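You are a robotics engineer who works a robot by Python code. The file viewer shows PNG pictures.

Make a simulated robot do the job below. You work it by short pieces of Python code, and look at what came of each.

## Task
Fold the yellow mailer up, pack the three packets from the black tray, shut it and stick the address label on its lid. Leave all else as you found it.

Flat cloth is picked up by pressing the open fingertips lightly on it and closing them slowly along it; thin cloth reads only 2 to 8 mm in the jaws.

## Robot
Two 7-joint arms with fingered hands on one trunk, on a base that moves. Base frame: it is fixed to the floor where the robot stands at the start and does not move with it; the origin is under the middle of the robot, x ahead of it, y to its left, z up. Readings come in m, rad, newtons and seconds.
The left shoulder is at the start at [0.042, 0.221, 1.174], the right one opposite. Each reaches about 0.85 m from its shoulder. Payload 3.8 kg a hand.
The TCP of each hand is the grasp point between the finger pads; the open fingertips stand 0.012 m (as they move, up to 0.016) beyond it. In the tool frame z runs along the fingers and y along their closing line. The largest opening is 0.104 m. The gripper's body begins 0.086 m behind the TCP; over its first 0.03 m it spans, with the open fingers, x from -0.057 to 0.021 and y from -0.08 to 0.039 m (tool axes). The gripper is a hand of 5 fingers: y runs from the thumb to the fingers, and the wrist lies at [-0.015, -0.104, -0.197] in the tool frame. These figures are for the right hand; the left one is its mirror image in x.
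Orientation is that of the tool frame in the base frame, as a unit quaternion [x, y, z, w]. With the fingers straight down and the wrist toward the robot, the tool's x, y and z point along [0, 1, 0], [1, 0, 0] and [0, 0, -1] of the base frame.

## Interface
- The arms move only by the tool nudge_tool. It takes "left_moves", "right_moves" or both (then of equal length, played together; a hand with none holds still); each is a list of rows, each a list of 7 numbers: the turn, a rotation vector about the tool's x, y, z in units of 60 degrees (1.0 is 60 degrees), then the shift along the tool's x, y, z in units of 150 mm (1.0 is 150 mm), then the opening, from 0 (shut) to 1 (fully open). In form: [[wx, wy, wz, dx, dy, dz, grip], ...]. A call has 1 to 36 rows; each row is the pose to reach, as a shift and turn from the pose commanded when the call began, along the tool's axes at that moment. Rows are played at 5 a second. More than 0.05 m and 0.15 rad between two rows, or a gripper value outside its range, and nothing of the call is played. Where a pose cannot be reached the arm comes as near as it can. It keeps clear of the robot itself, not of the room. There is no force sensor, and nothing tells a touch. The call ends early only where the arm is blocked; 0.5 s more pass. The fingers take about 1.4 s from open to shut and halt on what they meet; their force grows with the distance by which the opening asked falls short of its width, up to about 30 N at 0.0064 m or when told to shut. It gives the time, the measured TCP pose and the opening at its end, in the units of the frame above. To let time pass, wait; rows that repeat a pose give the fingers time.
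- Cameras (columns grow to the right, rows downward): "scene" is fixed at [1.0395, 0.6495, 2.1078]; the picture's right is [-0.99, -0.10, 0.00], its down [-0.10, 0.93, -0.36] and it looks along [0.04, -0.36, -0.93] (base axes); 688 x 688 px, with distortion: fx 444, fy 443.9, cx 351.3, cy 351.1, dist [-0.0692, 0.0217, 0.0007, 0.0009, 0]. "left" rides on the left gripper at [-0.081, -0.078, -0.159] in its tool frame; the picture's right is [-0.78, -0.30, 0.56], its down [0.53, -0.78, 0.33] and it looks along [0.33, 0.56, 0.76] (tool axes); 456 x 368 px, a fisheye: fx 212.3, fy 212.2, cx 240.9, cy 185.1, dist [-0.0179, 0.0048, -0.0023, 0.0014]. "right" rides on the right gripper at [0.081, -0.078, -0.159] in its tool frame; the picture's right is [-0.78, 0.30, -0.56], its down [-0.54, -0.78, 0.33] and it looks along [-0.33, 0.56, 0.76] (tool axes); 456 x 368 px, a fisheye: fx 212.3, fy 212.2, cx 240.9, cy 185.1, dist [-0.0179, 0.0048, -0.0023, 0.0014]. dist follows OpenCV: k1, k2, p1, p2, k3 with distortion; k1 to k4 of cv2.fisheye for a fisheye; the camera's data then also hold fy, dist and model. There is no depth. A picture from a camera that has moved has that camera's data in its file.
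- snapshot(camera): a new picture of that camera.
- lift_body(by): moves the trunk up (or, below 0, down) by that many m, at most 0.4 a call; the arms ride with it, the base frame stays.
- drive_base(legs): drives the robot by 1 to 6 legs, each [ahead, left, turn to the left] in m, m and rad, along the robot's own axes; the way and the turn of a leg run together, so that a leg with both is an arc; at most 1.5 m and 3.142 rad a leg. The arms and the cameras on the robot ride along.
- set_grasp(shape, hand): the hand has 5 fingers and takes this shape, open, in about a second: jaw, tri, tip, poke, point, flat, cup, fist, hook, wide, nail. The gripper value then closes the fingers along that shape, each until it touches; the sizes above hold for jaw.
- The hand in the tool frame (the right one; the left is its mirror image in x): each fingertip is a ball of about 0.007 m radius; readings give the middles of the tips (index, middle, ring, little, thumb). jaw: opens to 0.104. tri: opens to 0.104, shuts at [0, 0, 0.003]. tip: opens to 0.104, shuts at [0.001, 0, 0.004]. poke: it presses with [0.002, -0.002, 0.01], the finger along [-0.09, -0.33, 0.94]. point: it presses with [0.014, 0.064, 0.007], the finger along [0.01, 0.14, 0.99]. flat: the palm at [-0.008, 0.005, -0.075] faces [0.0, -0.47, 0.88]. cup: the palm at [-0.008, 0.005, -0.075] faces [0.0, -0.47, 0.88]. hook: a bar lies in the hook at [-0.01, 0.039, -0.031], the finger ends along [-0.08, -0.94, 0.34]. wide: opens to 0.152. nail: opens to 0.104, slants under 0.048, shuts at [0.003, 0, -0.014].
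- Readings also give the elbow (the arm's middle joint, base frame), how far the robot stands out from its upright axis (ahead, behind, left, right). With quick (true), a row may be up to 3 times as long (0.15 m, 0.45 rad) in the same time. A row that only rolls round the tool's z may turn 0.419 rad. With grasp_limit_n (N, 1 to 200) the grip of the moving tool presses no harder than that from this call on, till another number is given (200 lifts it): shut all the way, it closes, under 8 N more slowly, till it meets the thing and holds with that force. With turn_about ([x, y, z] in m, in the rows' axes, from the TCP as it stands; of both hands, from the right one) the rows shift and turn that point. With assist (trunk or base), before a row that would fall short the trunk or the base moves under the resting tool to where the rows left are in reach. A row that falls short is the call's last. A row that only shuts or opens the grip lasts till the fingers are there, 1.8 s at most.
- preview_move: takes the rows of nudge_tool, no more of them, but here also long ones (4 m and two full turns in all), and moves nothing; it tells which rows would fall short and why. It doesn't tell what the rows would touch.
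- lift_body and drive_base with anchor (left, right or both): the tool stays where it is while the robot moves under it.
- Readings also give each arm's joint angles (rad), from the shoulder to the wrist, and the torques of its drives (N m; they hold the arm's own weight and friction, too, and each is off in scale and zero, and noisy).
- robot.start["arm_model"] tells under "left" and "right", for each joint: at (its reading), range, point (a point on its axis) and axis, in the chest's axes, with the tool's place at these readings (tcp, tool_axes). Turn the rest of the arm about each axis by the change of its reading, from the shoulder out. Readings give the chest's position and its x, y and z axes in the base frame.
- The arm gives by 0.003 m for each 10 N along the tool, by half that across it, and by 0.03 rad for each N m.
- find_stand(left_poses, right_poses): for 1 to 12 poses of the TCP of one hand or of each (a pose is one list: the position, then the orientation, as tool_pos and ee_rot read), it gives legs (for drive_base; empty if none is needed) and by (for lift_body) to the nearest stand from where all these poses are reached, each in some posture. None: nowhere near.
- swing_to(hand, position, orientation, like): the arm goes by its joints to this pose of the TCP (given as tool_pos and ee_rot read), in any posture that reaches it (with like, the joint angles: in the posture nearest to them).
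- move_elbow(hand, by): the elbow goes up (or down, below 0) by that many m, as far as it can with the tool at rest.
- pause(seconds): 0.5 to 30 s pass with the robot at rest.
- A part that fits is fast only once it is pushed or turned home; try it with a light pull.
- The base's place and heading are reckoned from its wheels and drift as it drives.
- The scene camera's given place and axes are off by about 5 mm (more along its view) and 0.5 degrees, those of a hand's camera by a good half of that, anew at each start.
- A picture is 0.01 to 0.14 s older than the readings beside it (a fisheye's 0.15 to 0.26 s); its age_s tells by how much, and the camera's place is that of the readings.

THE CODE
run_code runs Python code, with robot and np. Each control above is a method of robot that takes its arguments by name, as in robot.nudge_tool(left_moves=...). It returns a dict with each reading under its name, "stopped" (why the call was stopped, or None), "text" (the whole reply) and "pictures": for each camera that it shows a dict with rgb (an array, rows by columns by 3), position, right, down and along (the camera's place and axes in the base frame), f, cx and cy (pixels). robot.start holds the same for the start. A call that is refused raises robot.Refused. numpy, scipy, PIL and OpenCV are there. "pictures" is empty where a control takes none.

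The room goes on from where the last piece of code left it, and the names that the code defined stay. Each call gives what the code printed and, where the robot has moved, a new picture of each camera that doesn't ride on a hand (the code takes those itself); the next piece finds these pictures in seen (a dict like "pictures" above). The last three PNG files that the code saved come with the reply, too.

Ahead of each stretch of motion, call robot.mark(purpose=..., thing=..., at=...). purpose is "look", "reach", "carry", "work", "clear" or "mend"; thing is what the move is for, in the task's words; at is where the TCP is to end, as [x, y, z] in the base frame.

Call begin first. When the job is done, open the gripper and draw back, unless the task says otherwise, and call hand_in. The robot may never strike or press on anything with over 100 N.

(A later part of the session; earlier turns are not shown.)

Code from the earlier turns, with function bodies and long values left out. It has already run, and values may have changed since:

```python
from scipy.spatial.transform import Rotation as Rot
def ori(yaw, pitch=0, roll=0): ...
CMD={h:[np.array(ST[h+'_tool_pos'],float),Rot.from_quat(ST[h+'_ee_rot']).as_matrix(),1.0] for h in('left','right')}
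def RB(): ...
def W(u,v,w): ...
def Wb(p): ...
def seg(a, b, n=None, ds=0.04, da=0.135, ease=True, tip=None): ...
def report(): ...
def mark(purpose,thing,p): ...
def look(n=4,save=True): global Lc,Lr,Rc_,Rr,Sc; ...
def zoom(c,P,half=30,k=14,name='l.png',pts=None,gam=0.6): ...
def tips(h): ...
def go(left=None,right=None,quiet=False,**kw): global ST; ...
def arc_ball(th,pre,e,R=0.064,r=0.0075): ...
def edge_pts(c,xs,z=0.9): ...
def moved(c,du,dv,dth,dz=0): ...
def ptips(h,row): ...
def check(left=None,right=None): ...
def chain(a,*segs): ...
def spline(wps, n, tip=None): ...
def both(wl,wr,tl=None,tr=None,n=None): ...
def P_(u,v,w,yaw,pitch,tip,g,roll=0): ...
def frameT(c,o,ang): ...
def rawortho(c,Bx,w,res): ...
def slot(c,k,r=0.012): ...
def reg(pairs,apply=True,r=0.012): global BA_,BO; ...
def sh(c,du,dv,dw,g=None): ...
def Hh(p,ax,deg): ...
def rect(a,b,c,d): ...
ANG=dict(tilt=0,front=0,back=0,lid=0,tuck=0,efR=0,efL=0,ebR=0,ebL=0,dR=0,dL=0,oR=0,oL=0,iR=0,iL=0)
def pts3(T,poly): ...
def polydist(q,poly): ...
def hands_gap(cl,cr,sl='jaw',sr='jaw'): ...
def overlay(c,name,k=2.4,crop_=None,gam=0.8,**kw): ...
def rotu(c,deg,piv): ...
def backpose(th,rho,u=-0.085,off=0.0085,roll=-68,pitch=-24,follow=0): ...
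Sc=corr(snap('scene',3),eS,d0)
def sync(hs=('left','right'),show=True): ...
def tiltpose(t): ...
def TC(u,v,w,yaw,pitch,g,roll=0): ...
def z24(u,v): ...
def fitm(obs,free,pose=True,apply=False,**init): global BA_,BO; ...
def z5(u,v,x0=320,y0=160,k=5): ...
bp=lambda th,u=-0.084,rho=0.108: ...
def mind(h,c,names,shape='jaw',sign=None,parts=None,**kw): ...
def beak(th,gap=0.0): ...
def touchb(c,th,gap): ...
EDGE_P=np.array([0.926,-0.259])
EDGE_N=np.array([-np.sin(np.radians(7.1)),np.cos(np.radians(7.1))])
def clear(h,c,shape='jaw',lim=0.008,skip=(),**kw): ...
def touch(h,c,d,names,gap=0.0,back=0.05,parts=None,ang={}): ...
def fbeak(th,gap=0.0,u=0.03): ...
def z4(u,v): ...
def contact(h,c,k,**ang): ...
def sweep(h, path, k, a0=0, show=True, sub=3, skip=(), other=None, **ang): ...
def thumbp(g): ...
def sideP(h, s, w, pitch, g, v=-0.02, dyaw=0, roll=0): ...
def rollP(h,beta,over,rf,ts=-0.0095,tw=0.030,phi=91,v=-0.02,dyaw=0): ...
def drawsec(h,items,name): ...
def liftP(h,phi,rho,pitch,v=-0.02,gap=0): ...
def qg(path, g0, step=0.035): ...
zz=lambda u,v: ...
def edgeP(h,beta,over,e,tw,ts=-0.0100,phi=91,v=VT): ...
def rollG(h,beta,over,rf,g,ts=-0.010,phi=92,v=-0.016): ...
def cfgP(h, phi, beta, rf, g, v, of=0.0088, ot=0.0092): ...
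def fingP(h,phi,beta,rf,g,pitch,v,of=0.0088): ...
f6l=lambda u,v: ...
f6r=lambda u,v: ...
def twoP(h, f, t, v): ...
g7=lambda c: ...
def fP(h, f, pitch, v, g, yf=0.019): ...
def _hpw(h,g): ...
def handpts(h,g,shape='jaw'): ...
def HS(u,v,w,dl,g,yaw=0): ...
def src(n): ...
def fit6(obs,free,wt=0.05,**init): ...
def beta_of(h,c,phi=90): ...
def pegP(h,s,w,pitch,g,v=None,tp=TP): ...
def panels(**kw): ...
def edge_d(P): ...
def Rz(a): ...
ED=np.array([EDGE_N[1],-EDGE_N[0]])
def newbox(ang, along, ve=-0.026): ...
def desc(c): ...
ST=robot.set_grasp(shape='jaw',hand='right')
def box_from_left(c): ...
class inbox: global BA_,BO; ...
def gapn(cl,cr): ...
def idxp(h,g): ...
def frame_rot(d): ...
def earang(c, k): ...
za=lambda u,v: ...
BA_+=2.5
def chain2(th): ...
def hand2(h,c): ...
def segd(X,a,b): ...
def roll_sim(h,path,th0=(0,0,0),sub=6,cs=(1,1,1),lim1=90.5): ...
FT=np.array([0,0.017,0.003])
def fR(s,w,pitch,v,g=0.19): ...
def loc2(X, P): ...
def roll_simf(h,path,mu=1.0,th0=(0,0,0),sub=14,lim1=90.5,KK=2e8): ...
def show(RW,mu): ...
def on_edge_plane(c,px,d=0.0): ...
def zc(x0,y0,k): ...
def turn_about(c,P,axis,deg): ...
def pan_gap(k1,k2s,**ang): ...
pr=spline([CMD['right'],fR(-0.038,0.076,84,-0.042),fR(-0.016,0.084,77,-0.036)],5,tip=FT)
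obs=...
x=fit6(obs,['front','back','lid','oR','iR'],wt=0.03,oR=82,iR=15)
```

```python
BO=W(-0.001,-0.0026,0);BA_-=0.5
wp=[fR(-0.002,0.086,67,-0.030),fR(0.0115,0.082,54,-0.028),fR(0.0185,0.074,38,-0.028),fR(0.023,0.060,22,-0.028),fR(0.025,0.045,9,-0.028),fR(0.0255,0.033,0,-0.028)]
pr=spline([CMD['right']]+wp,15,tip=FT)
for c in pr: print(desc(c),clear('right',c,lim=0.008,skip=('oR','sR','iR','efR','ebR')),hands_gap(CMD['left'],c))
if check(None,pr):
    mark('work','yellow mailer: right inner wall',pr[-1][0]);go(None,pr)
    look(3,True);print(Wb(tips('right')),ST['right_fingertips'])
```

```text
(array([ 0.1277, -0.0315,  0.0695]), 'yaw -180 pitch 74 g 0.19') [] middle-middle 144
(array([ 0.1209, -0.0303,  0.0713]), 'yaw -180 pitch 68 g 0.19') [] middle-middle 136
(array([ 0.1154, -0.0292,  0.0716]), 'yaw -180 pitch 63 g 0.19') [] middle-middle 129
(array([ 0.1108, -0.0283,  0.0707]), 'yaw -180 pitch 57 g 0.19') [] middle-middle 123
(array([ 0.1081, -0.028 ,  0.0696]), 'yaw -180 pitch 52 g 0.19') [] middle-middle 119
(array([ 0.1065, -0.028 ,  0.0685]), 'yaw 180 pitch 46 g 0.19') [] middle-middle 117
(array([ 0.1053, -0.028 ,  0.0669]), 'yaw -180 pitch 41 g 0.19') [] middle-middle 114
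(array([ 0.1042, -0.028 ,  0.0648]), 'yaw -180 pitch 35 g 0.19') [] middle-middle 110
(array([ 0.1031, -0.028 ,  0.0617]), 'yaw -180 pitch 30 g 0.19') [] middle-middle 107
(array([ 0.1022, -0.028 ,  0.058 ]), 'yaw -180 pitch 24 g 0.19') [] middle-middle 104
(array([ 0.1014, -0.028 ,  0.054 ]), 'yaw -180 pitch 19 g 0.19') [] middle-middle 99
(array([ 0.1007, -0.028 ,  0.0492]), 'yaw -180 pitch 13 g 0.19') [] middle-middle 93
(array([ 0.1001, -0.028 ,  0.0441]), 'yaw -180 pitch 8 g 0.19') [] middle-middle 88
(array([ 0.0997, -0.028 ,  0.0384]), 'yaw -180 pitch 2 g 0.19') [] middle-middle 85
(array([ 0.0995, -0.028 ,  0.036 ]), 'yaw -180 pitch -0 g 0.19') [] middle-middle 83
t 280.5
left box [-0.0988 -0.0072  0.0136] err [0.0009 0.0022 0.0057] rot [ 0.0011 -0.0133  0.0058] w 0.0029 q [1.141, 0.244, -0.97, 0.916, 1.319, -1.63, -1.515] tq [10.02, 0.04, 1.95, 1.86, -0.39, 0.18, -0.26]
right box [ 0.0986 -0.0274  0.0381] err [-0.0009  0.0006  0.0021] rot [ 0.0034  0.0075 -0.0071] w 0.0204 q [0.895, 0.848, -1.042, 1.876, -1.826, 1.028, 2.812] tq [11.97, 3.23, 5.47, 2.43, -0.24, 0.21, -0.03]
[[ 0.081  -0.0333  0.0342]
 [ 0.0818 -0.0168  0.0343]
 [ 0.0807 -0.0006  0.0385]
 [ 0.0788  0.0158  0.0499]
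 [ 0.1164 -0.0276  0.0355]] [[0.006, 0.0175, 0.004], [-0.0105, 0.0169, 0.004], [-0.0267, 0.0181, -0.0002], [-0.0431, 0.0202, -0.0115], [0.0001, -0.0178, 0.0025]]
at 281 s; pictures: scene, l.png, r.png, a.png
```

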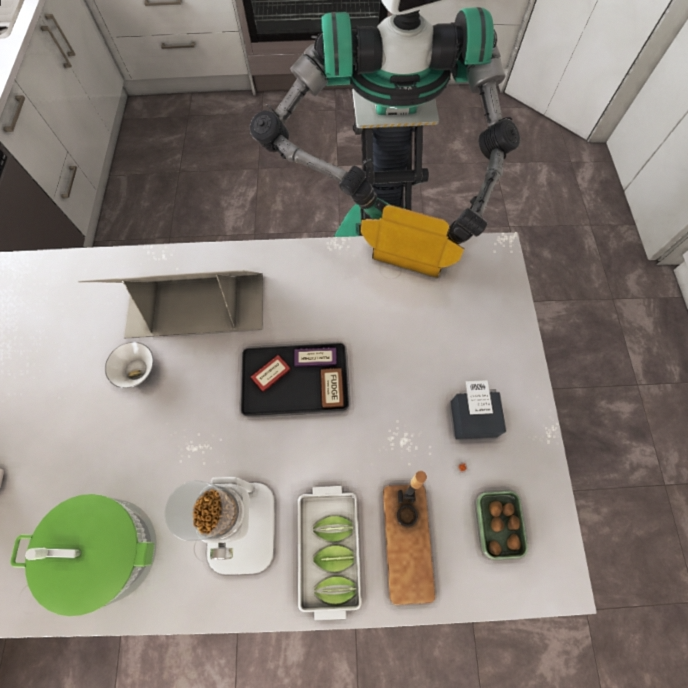

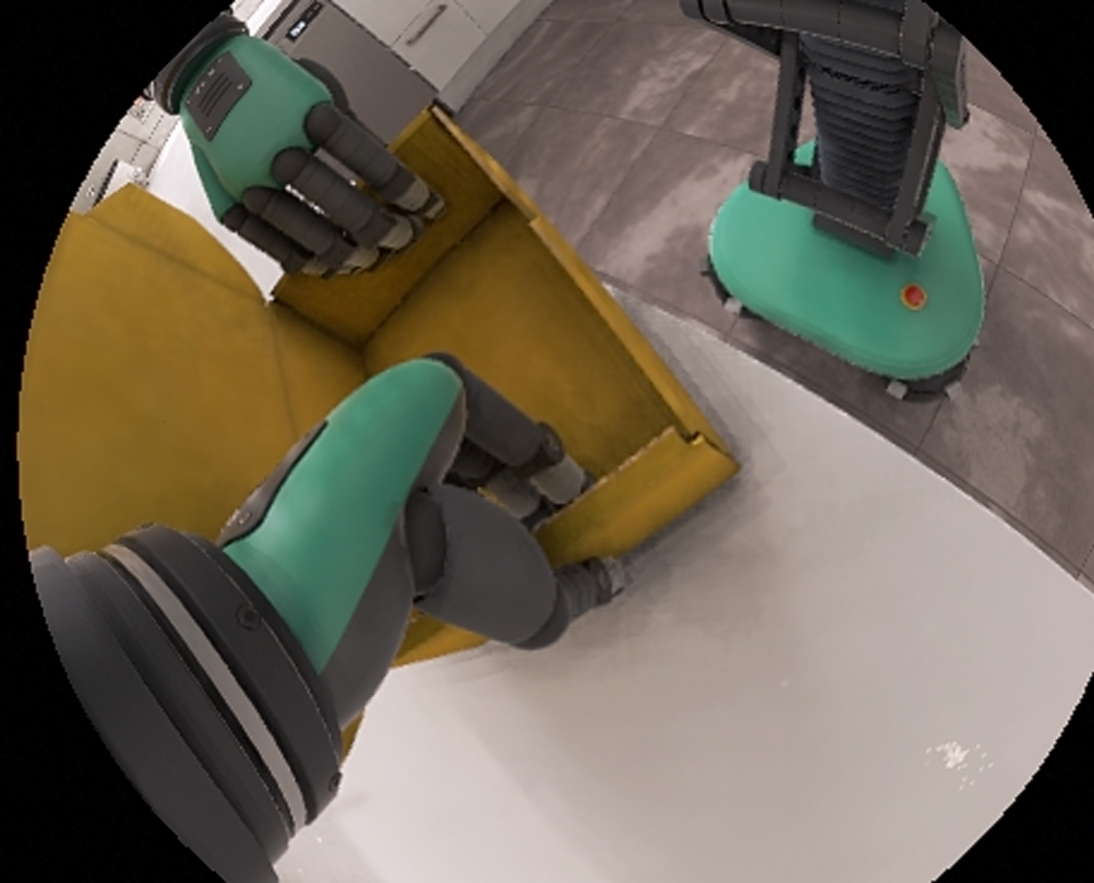

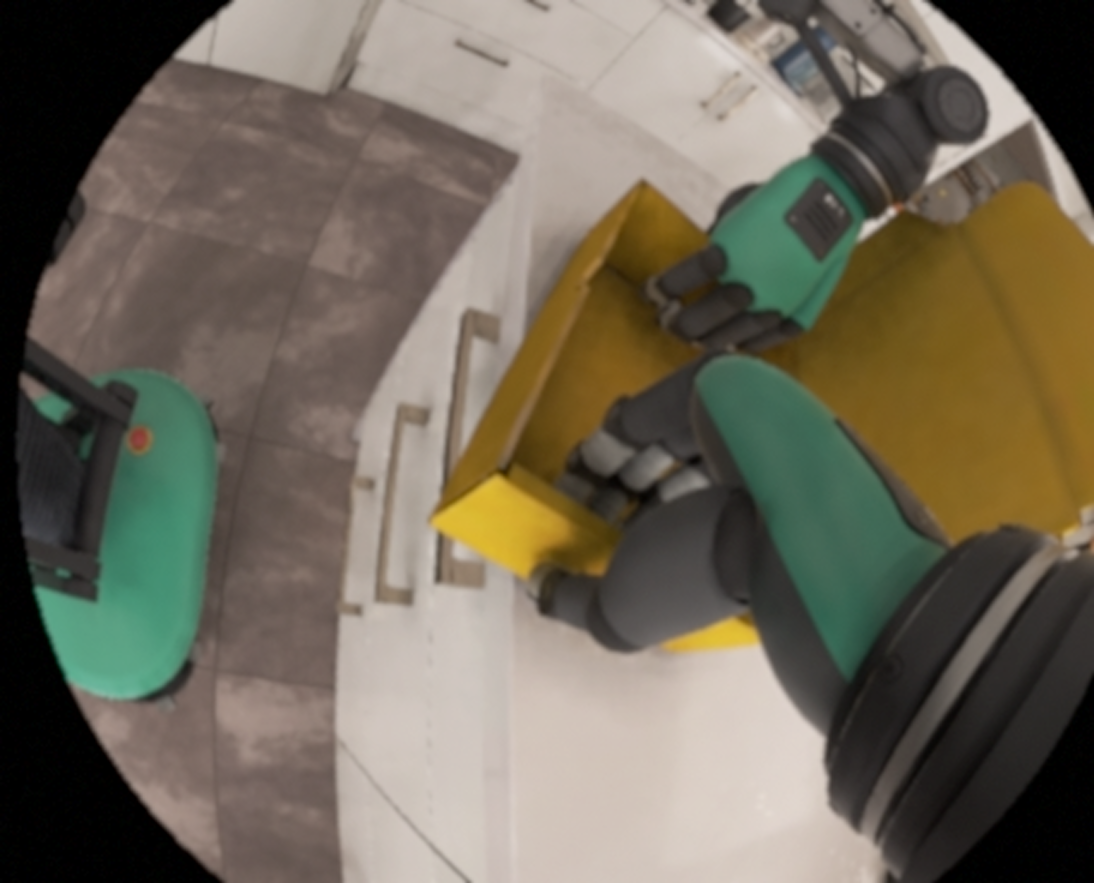

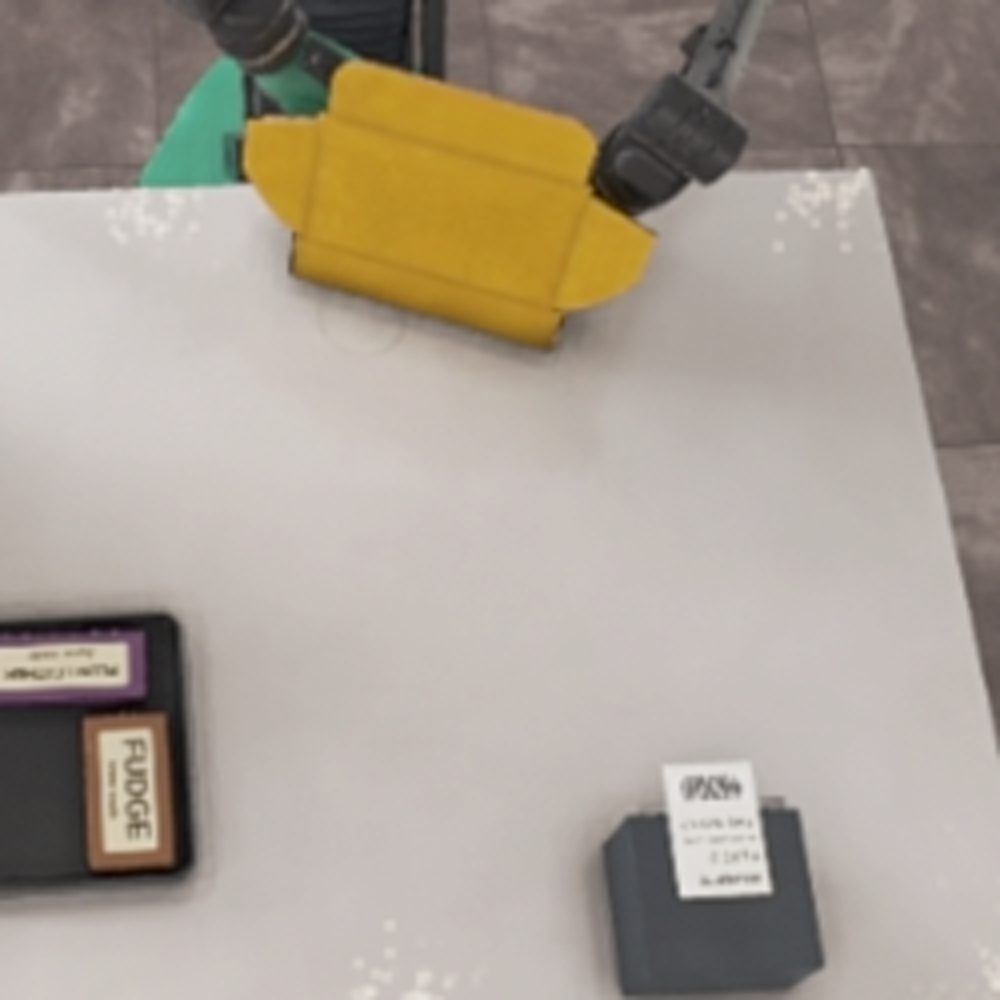

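```python
c0=CMD['right'];pr=[sh(c0,0.005*min(1,(i+1)/6),0,0.001*min(1,(i+1)/6),0.0) for i in range(7)]
mark('work','yellow mailer: right inner wall tabs',pr[-1][0]);go(None,pr,grasp_limit_n=14)
look(4,True);print(Wb(tips('right')),ST['right_fingertips'])
zl=zoom(Lc,(165,100),60,8,'a.png',gam=0.55)
```

```text
t 282.2
left box [-0.0985 -0.0073  0.0136] err [0.0012 0.0022 0.0057] rot [ 0.0011 -0.0133  0.0058] w 0.0025 q [1.141, 0.244, -0.97, 0.918, 1.321, -1.63, -1.515] tq [10.34, 0.81, 1.67, 1.47, -0.9, 0.32, -0.28]
right box [ 0.1013 -0.0267  0.0367] err [-0.0032  0.0013 -0.0003] rot [0.0065 0.005  0.0001] w 0.0174 q [0.892, 0.857, -1.038, 1.883, -1.819, 1.03, 2.803] tq [12.02, 5.12, 6.01, 1.43, -0.21, 0.99, 0.06]
[[ 0.0838 -0.0326  0.0327]
 [ 0.0844 -0.0161  0.0329]
 [ 0.0856  0.0011  0.0361]
 [ 0.0889  0.0159  0.0488]
 [ 0.1146 -0.027   0.0346]] [[0.006, 0.0175, 0.004], [-0.0105, 0.0169, 0.004], [-0.0278, 0.0157, 0.0009], [-0.0427, 0.0125, -0.0118], [0.0003, -0.0133, 0.002]]
a.png origin 105 40 k 8
at 282 s; pictures: scene, l.png, r.png, a.png
```

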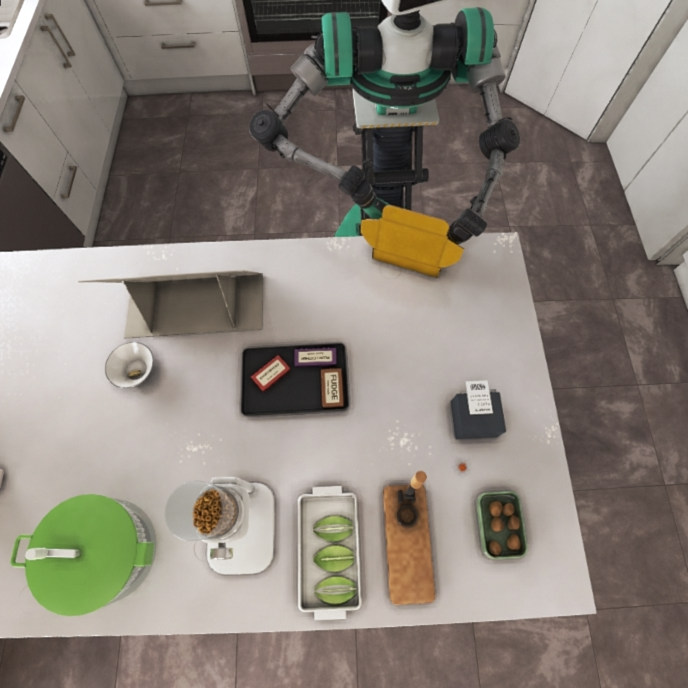

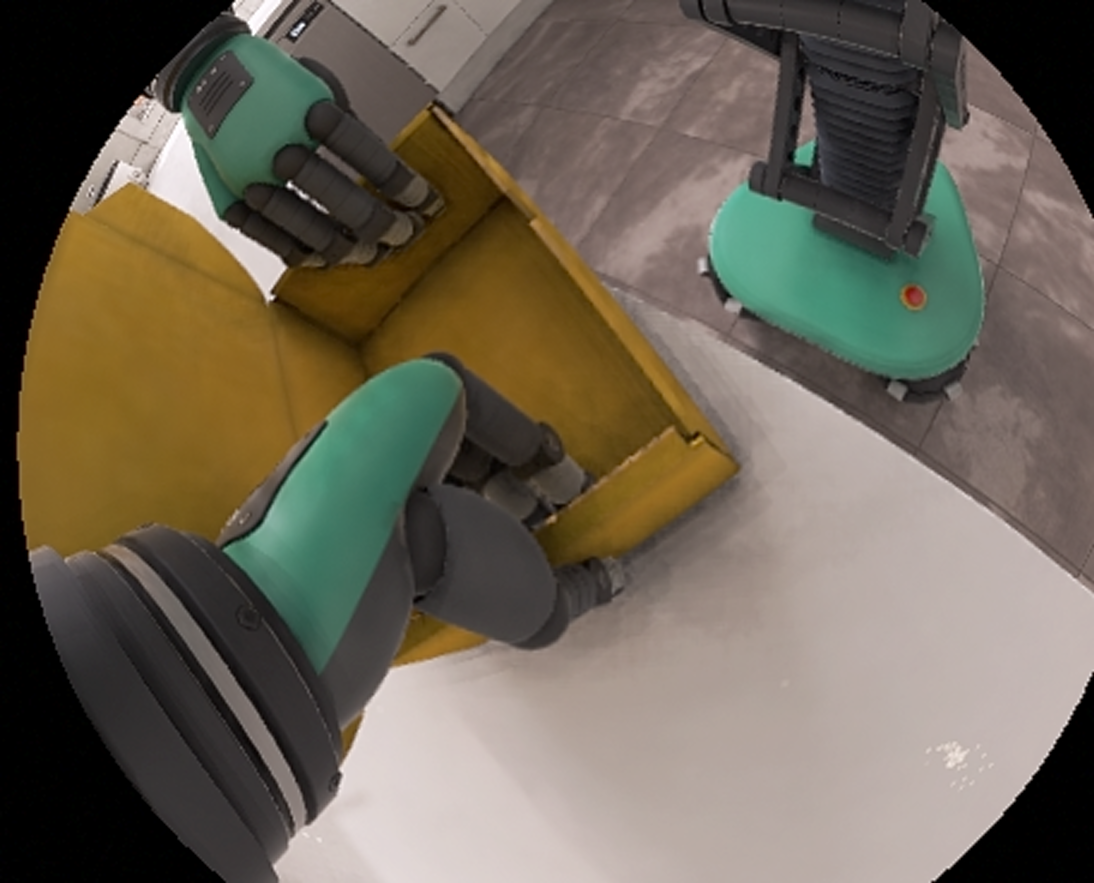

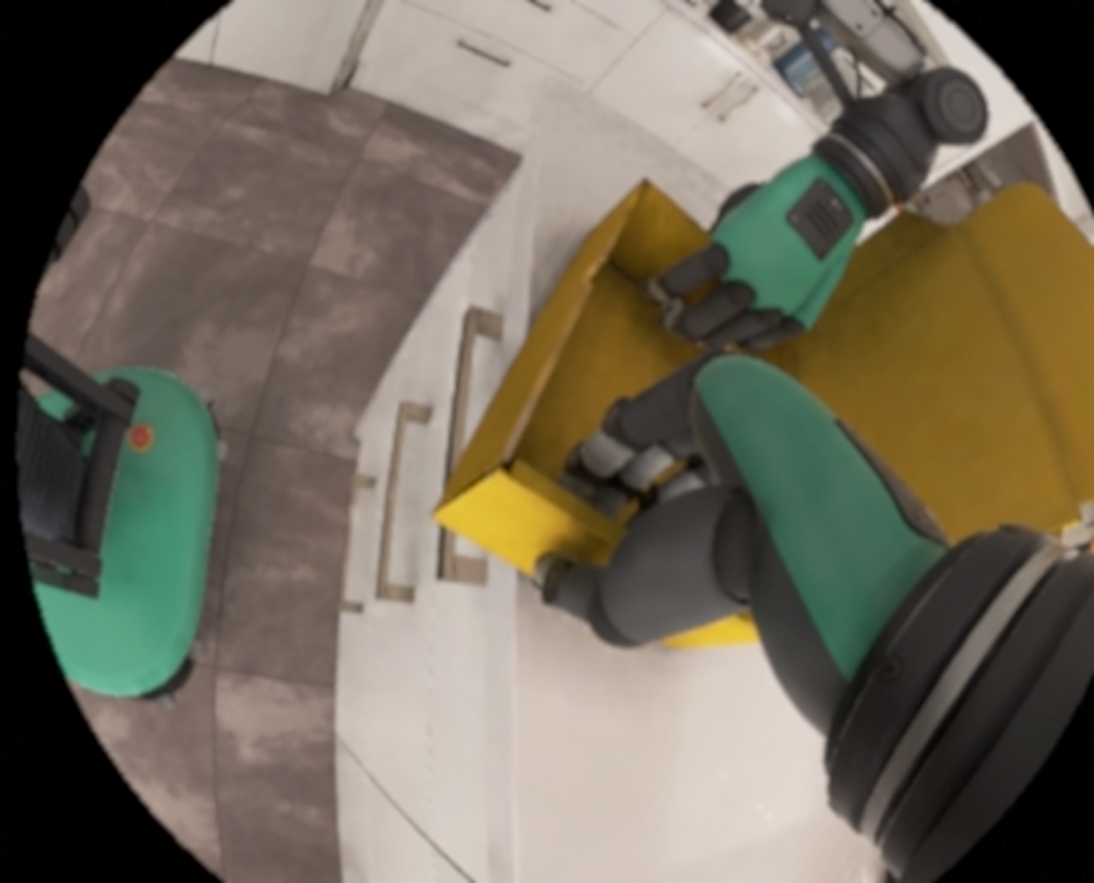

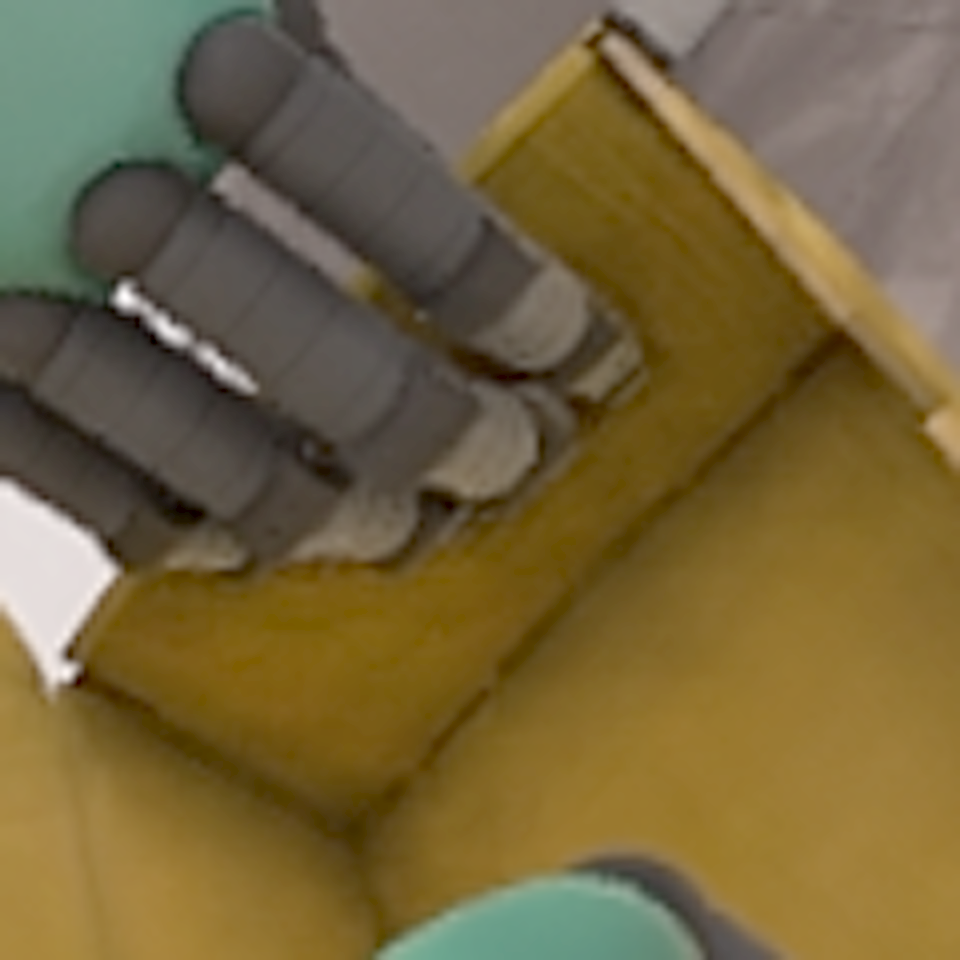

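```python
c0=CMD['right'];pr=[sh(c0,0.0015*min(1,(i+1)/6),0,0.0025*min(1,(i+1)/4),0.0) for i in range(7)]
mark('work','yellow mailer: right inner wall tabs',pr[-1][0]);go(None,pr,grasp_limit_n=28)
look(4,True);print(Wb(tips('right')),ST['right_fingertips'])
zl=zoom(Lc,(165,100),60,8,'a.png',gam=0.55)
```

```text
t 283.8
left box [-0.099  -0.0082  0.014 ] err [0.0007 0.0012 0.0061] rot [ 0.0009 -0.0132  0.0042] w 0.0025 q [1.141, 0.244, -0.97, 0.915, 1.321, -1.632, -1.517] tq [10.36, -0.18, 1.9, 1.7, -0.44, 0.29, -0.23]
right box [ 0.1054 -0.0269  0.0369] err [-0.0006  0.0011 -0.0026] rot [-0.0012 -0.0016 -0.0043] w 0.0105 q [0.892, 0.862, -1.037, 1.887, -1.815, 1.038, 2.805] tq [14.65, 1.35, 8.57, 3.59, 0.33, -1.24, 0.03]
[[ 0.0938 -0.0344  0.0338]
 [ 0.0943 -0.0161  0.0341]
 [ 0.0936  0.0006  0.0381]
 [ 0.0945  0.0154  0.0492]
 [ 0.113  -0.0281  0.0353]] [[0.0075, 0.0116, 0.0031], [-0.0108, 0.0111, 0.0028], [-0.0275, 0.0119, -0.0013], [-0.0423, 0.0111, -0.0124], [0.0011, -0.0076, 0.0016]]
a.png origin 105 40 k 8
at 284 s; pictures: scene, l.png, r.png, a.png
```

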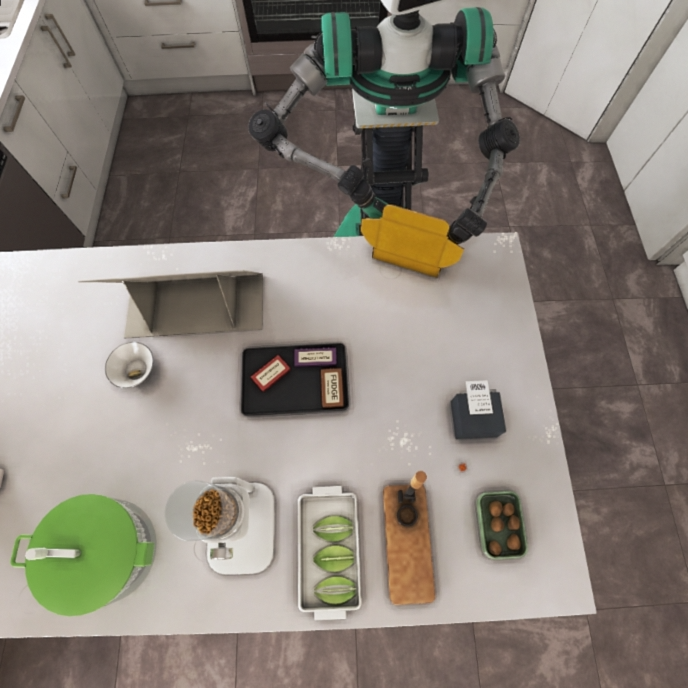

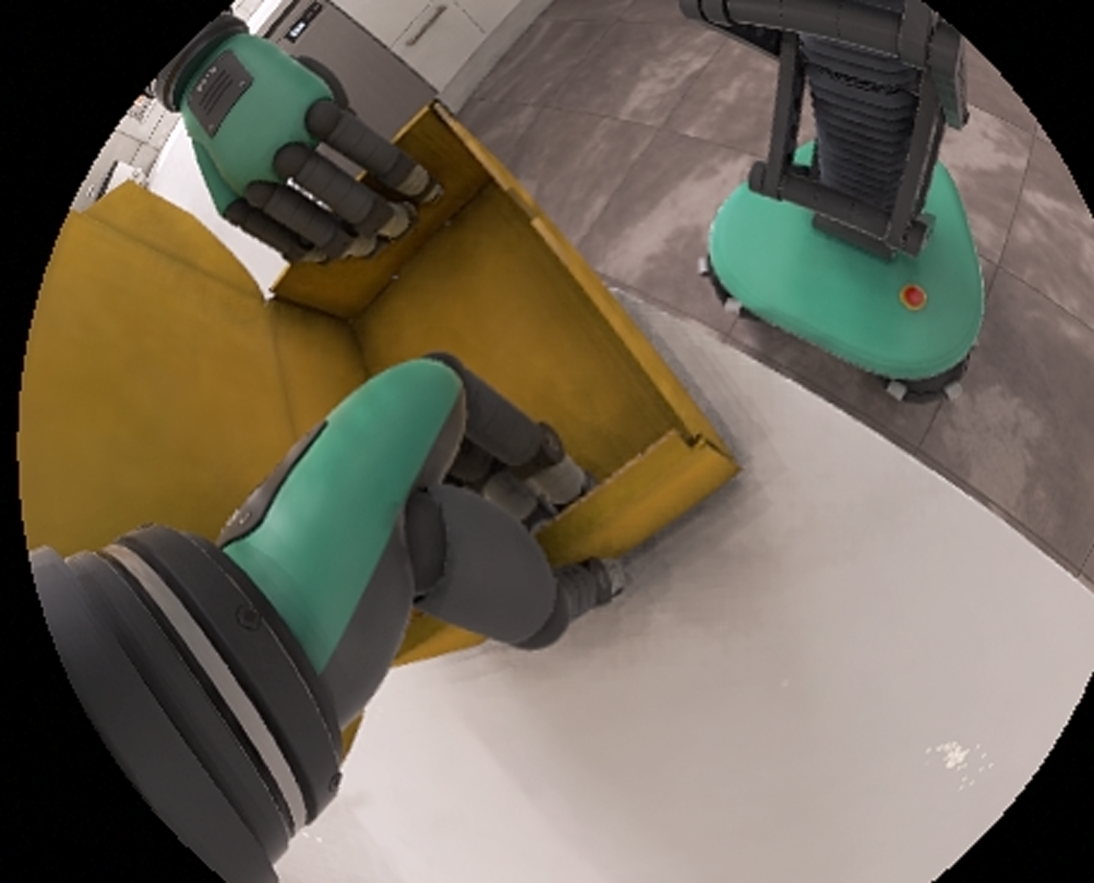

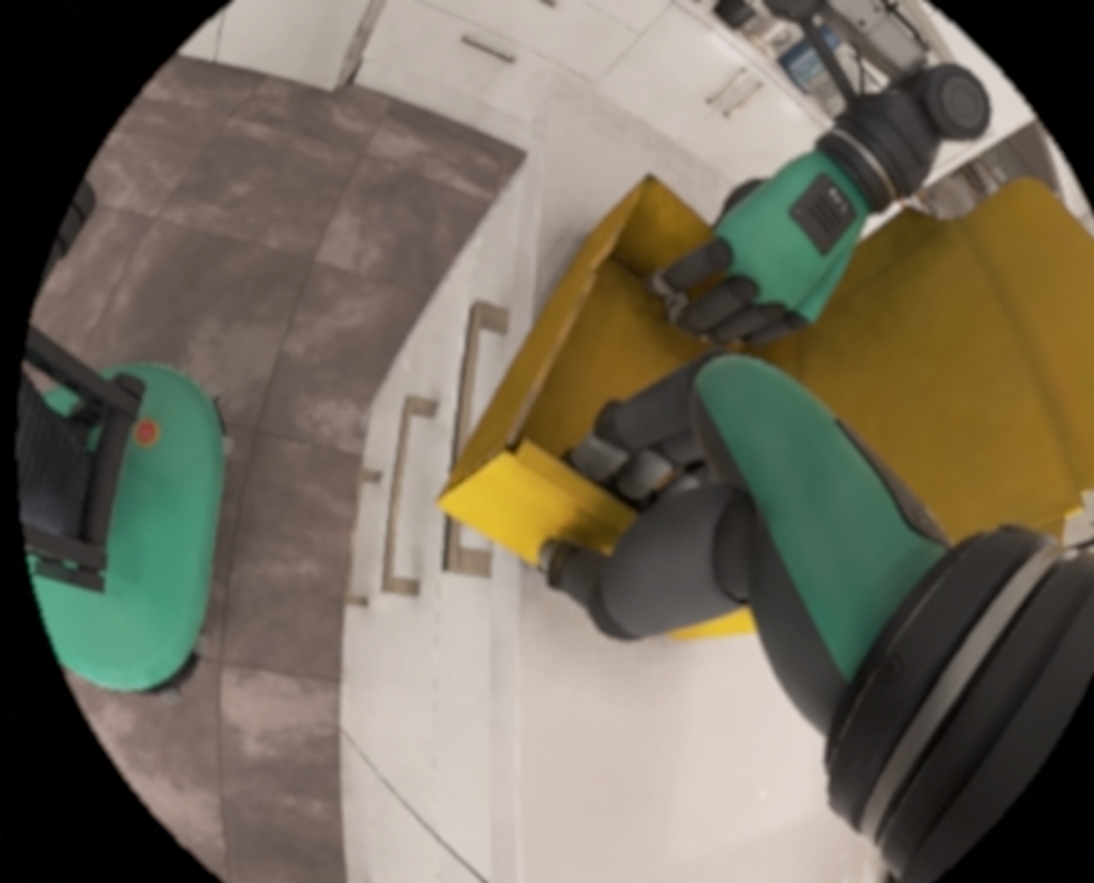

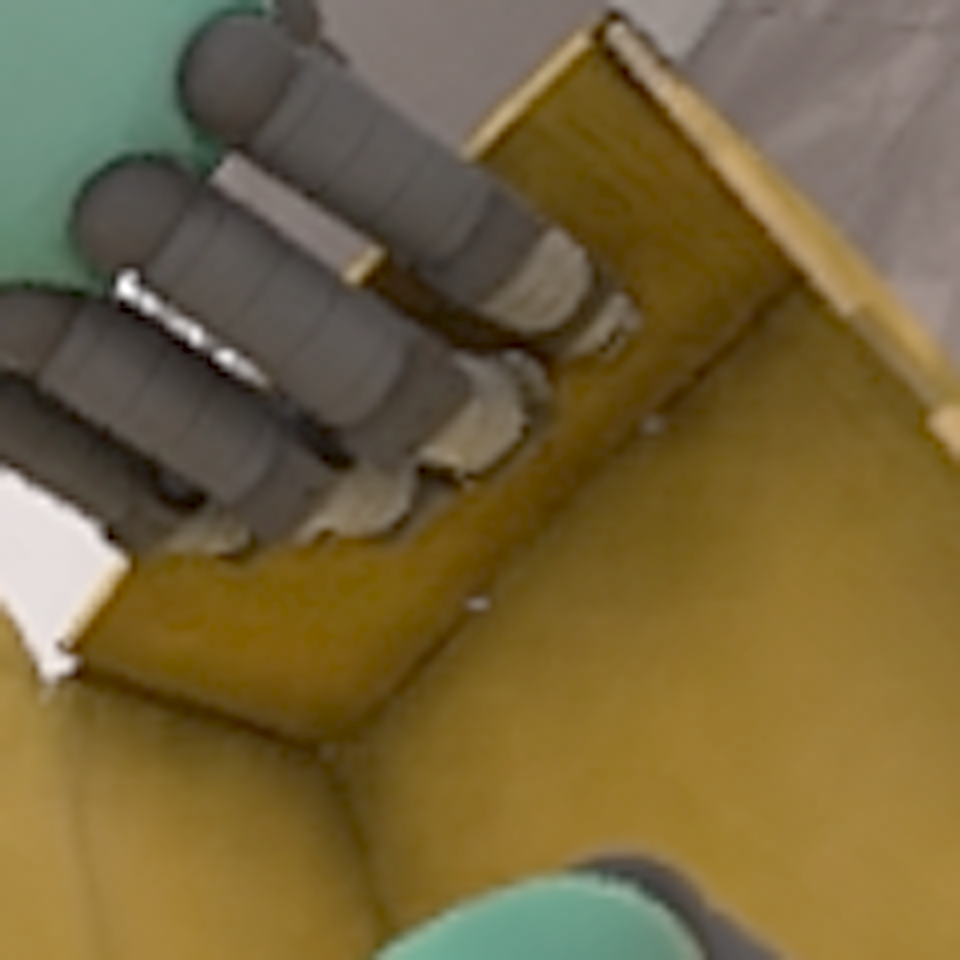

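```python
print(BO,BA_,edge_d(BO))
def rigid(c,o0,a0,o1,a1): return [o1+Rz(a1-a0)@(c[0]-o0),Rz(a1-a0)@c[1],c[2]]
cl=sh(CMD['left'],0.001,0.001,0.0055);cr=sh(CMD['right'],0,0.001,-0.002)
def movebox(o1,a1,n=9):
    w=np.ones(n);w[0]=w[-1]=0.45;ts=np.cumsum(w)/w.sum()
    return [rigid(cl,BO,BA_,BO+(o1-BO)*t,BA_+(a1-BA_)*t) for t in ts],[rigid(cr,BO,BA_,BO+(o1-BO)*t,BA_+(a1-BA_)*t) for t in ts]
for a1,al,d in ((7.1,0.05,0.13),(3,0.05,0.13),(0,0.05,0.13),(7.1,0.09,0.13)):
    o1=np.r_[EDGE_P+ED*al+EDGE_N*d,0.9];pl,pr=movebox(o1,a1);print(a1,o1,check(pl,pr))
```

```text
[ 0.9333 -0.1915  0.9   ] -13.399999999999988 0.06610568084097093
7.1 [ 0.9595 -0.1238  0.9   ] True
3 [ 0.9595 -0.1238  0.9   ] True
0 [ 0.9595 -0.1238  0.9   ] True
7.1 [ 0.9992 -0.1189  0.9   ] True
at 284 s; pictures: scene
```

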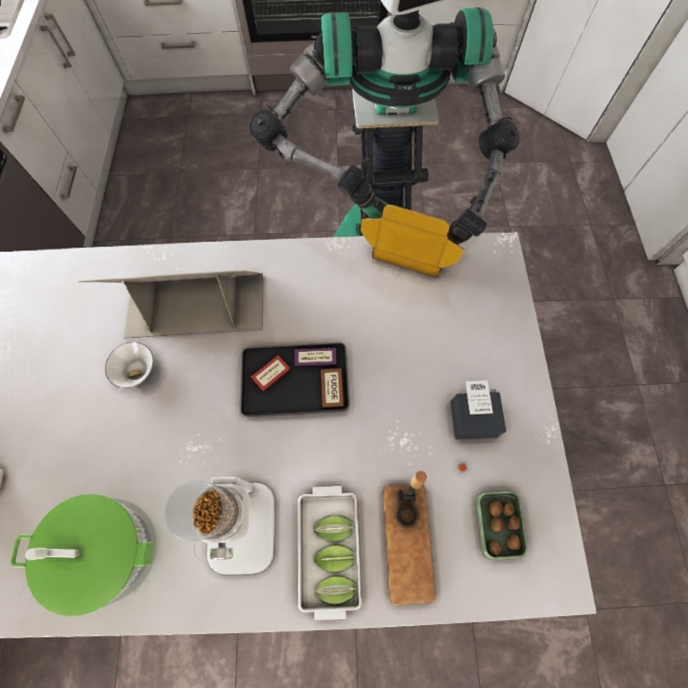

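```python
def P7(p,R): return [float(x) for x in np.r_[p,Rot.from_matrix(R).as_quat()]]
def fs(l=None,r=None):
    kw={}
    if l: kw['left_poses']=[P7(c[0],c[1]) for c in l]
    if r: kw['right_poses']=[P7(c[0],c[1]) for c in r]
    o=robot.find_stand(**kw);t=o['text'] if isinstance(o,dict) else o
    return o
def where(o):
    x,y,th=ST['robot x, y, heading']
    for a,l,t in (o.get('legs') or []):
        if abs(t)<1e-6: dx,dy=a,l
        else: dx=(a*np.sin(t)-l*(1-np.cos(t)))/t;dy=(a*(1-np.cos(t))+l*np.sin(t))/t
        x+=dx*np.cos(th)-dy*np.sin(th);y+=dx*np.sin(th)+dy*np.cos(th);th+=t
    return np.round([x,y,np.degrees(th),float(edge_d([x,y]))],3),o.get('by')
for nm_,p,yaw,pit in (('fudge ends',(1.13,0.30,0.92),98,0),('fudge ends',(1.13,0.30,0.92),98,20),('fudge across',(1.13,0.30,0.92),188,0),('plum',(1.19,0.21,0.92),98,0),('plum',(1.19,0.21,0.92),98,15),('red',(1.31,0.27,0.92),140,0),('red ends',(1.31,0.27,0.92),50,0)):
    o=fs(r=[[np.array(p),ori(yaw,pit)]]);print(nm_,pit,o['text'][:200].replace('\n',' | '),where(o))
```

```text
fudge ends 0 legs: [[0.15, -0.15, 0.0], [0.0, 0.0, 1.047]] | by: -0.1 (array([  1.137,  -0.523, 159.569,  -0.288]), -0.1)
fudge ends 20 legs: [[0.15, -0.075, 0.0], [0.0, 0.0, 0.262]] | by: -0.3 (array([  1.063,  -0.535, 114.592,  -0.291]), -0.3)
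fudge across 0 legs: None | by: None (array([ 1.014, -0.696, 99.58 , -0.444]), None)
plum 0 legs: [[0.15, 0.0, 0.0], [0.0, 0.0, 0.262]] | by: -0.2 (array([  0.989,  -0.548, 114.592,  -0.294]), -0.2)
plum 15 legs: [[0.15, 0.0, 0.0]] | by: -0.2 (array([ 0.989, -0.548, 99.58 , -0.294]), -0.2)
red 0 legs: [[0.15, -0.3, 0.0], [0.0, 0.0, 0.524]] | by: -0.2 (array([  1.284,  -0.498, 129.603,  -0.281]), -0.2)
red ends 0 legs: [[0.15, -0.15, 0.0], [0.0, 0.0, 0.524]] | by: -0.2 (array([  1.137,  -0.523, 129.603,  -0.288]), -0.2)
at 284 s; pictures: scene
```

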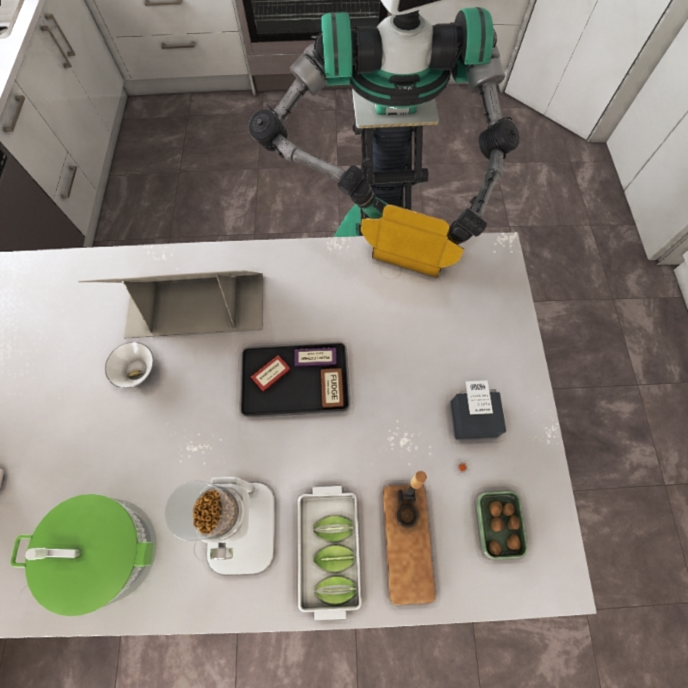

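```python
for a1,al,d in ((15,0.11,0.135),(12,0.10,0.135),(7.1,0.10,0.13)):
    o1=np.r_[EDGE_P+ED*al+EDGE_N*d,0.9];pl,pr=movebox(o1,a1,9)
    if check(pl,pr): break
print(a1,o1)
mark('carry','yellow mailer',pr[-1][0]);go(pl,pr,quiet=True)
BO,BA_=o1,a1;report();look(3,True);print(Wb(tips('left')),Wb(tips('right')))
ANG.update(oR=90,iR=180,stR=45,efR=90,ebR=90)
overlay(Rc_,'r.png',2.4);overlay(Lc,'l.png',2.4);overlay(Sc,'a.png',5,(300,180,500,340))
```

```text
15 [ 1.0185 -0.1114  0.9   ]
left box [-0.0975 -0.0051  0.0143] err [0.0012 0.0033 0.0009] rot [ 0.0035 -0.017   0.0044] w 0.0036 q [1.162, 0.051, -0.953, 0.792, 1.189, -1.414, -0.995] tq [13.73, -1.47, 2.93, 4.28, 0.21, -0.37, -0.03]
right box [ 0.1055 -0.0265  0.0358] err [-0.0005  0.0005 -0.0017] rot [-0.0037  0.0048  0.0064] w 0.0089 q [1.154, 0.571, -0.983, 0.909, -1.421, 1.501, 1.667] tq [19.97, 2.09, 6.02, 3.1, 0.63, -0.53, 0.04]
[[-0.0973 -0.0133  0.0111]
 [-0.0963  0.0027  0.0131]
 [-0.0949  0.0205  0.0153]
 [-0.0893  0.0364  0.0249]
 [-0.1145 -0.0027  0.0155]] [[ 0.0961 -0.0322  0.0328]
 [ 0.0948 -0.0142  0.033 ]
 [ 0.0938  0.0006  0.0363]
 [ 0.0956  0.0154  0.0485]
 [ 0.1131 -0.0275  0.0342]]
at 286 s; pictures: scene, r.png, l.png, a.png
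```

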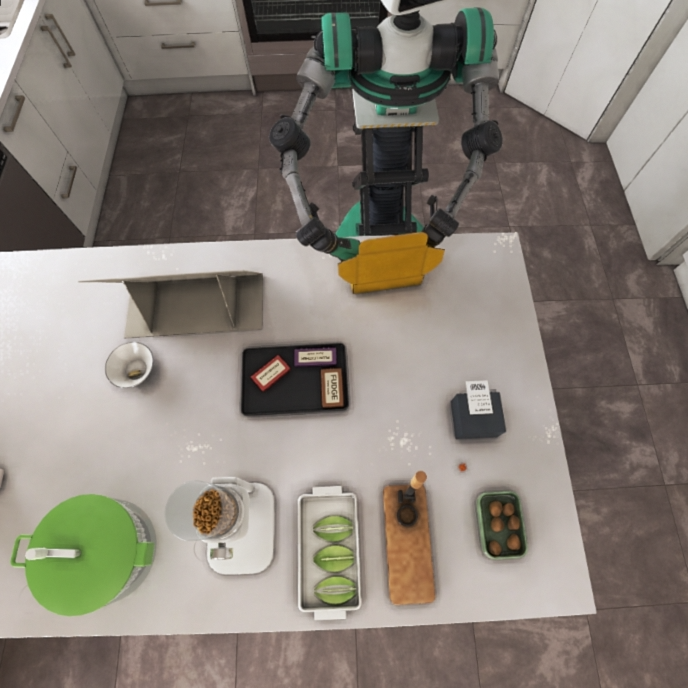

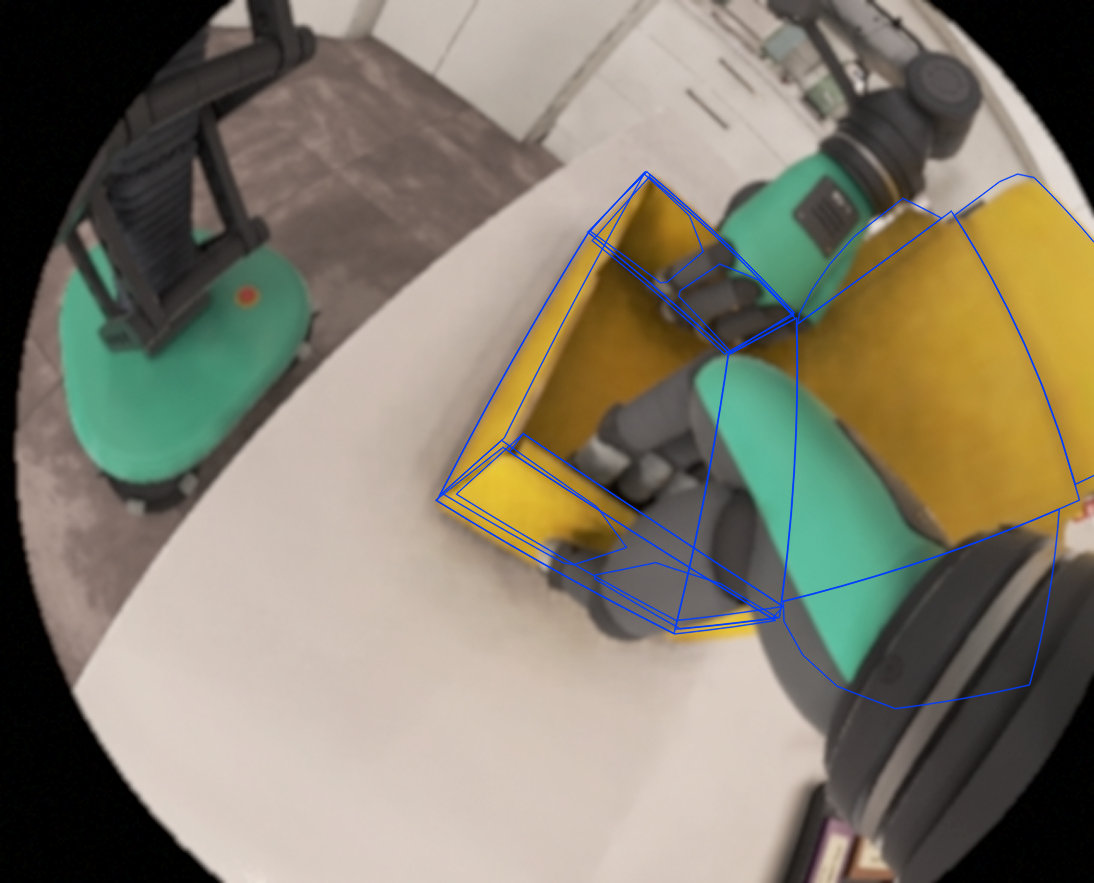

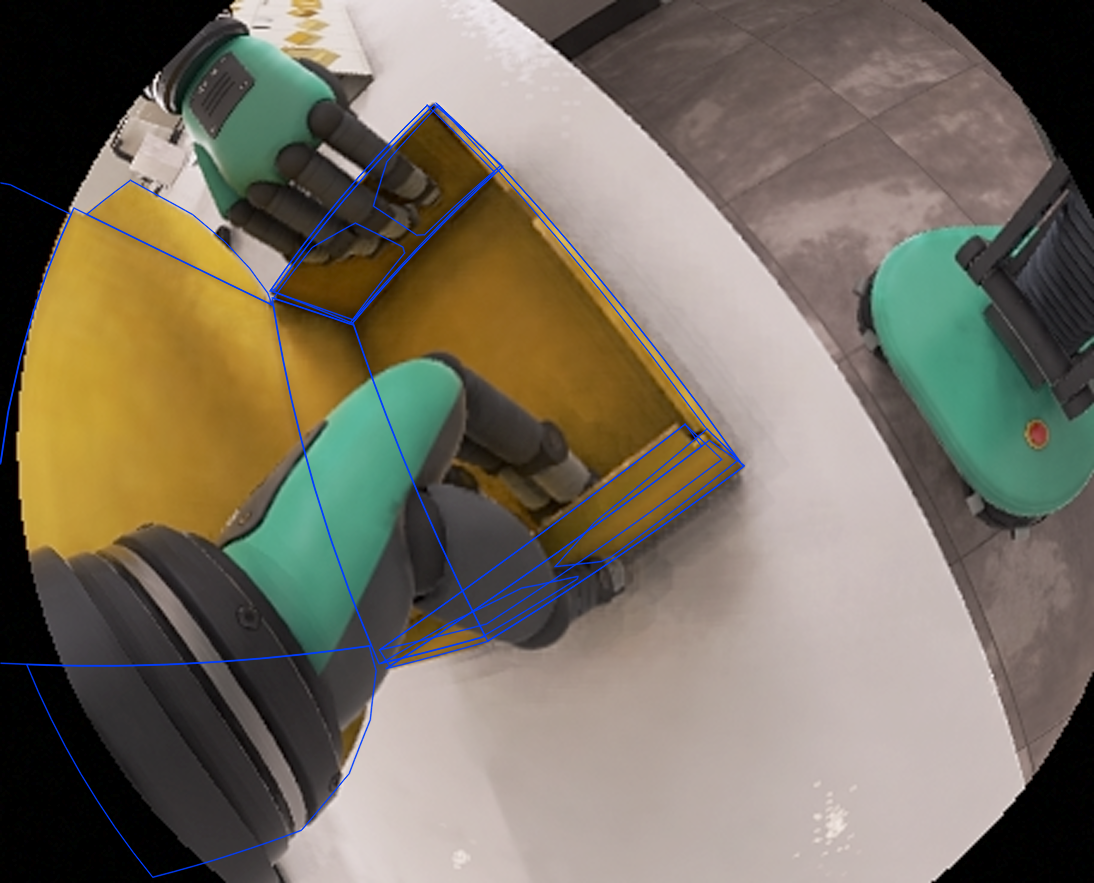

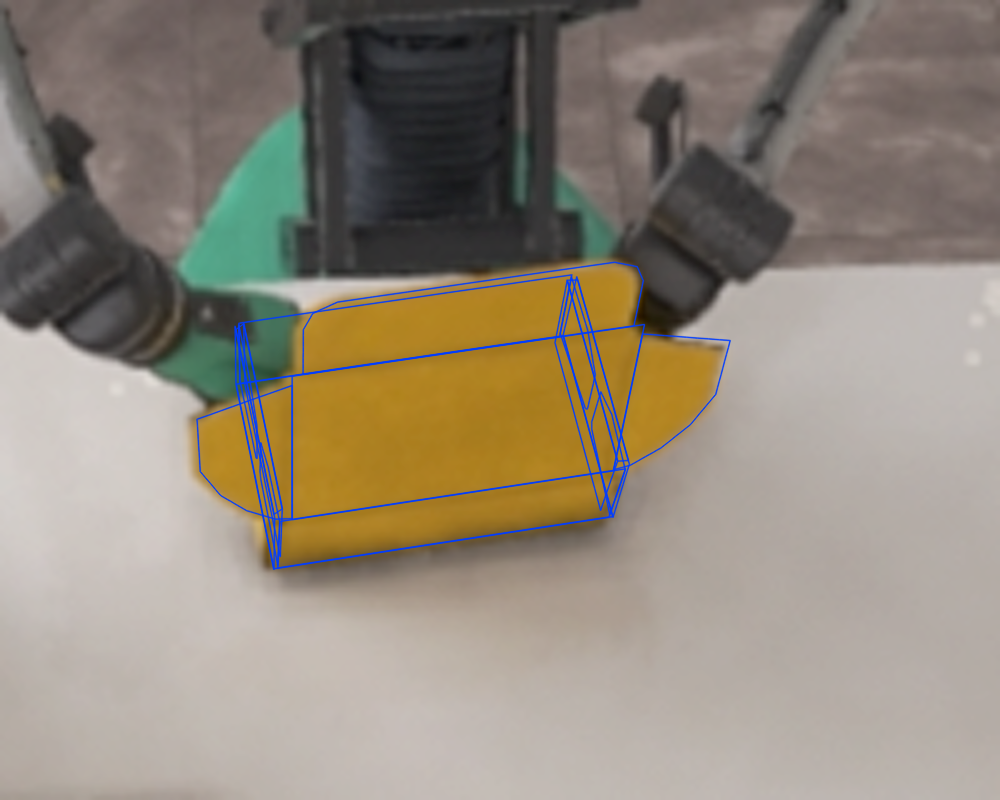

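```python
c0=CMD['right'];pr=[sh(c0,-0.0015*t,0,-0.0215*t,0.0) for t in (0.03,0.12,0.3,0.5,0.7,0.87,0.97,1)]
cl1=TC(-0.098,-0.010,0.036,-2,-3,0.28)
cl0=list(CMD['left']);cl0[2]=0.28
pl=[sh(cl0,0,0,0.0005),sh(cl0,0,0,0.001),sh(cl0,0,0,0.002)]+seg(sh(cl0,0,0,0.002),cl1,5)
if check(pl,pr):
    mark('work','yellow mailer: inner wall tabs',pr[-1][0]);go(pl,pr,grasp_limit_n=10)
    look(4,True);print(Wb(tips('left')),Wb(tips('right')))
    zr=zoom(Rc_,W(-0.10,-0.02,0.02),45,11,'a.png',gam=0.55)
```

```text
t 289.6
left box [-0.0998 -0.0114  0.0353] err [-0.0018 -0.0014 -0.0007] rot [0.0022 0.0029 0.0028] w 0.0279 q [1.075, 0.195, -0.887, 1.031, 1.292, -1.346, -0.939] tq [15.91, 0.13, 5.16, 4.63, 0.39, 0.02, 0.01]
right box [ 0.1042 -0.0246  0.0225] err [-0.0003  0.0024  0.0065] rot [0.002  0.004  0.0036] w 0.0086 q [1.136, 0.562, -0.988, 0.892, -1.426, 1.473, 1.644] tq [12.23, 1.02, 2.44, 1.65, -0.08, 0.0, -0.03]
[[-0.0788 -0.018   0.0301]
 [-0.078  -0.0015  0.0299]
 [-0.0772  0.0148  0.0341]
 [-0.0737  0.0308  0.0461]
 [-0.1227 -0.0101  0.0333]] [[ 0.0948 -0.0303  0.0194]
 [ 0.0946 -0.0142  0.0182]
 [ 0.093   0.0033  0.0237]
 [ 0.0951  0.019   0.0361]
 [ 0.1142 -0.0249  0.0212]]
a.png origin 233 61 k 11
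at 290 s; pictures: scene, l.png, r.png, a.png
```

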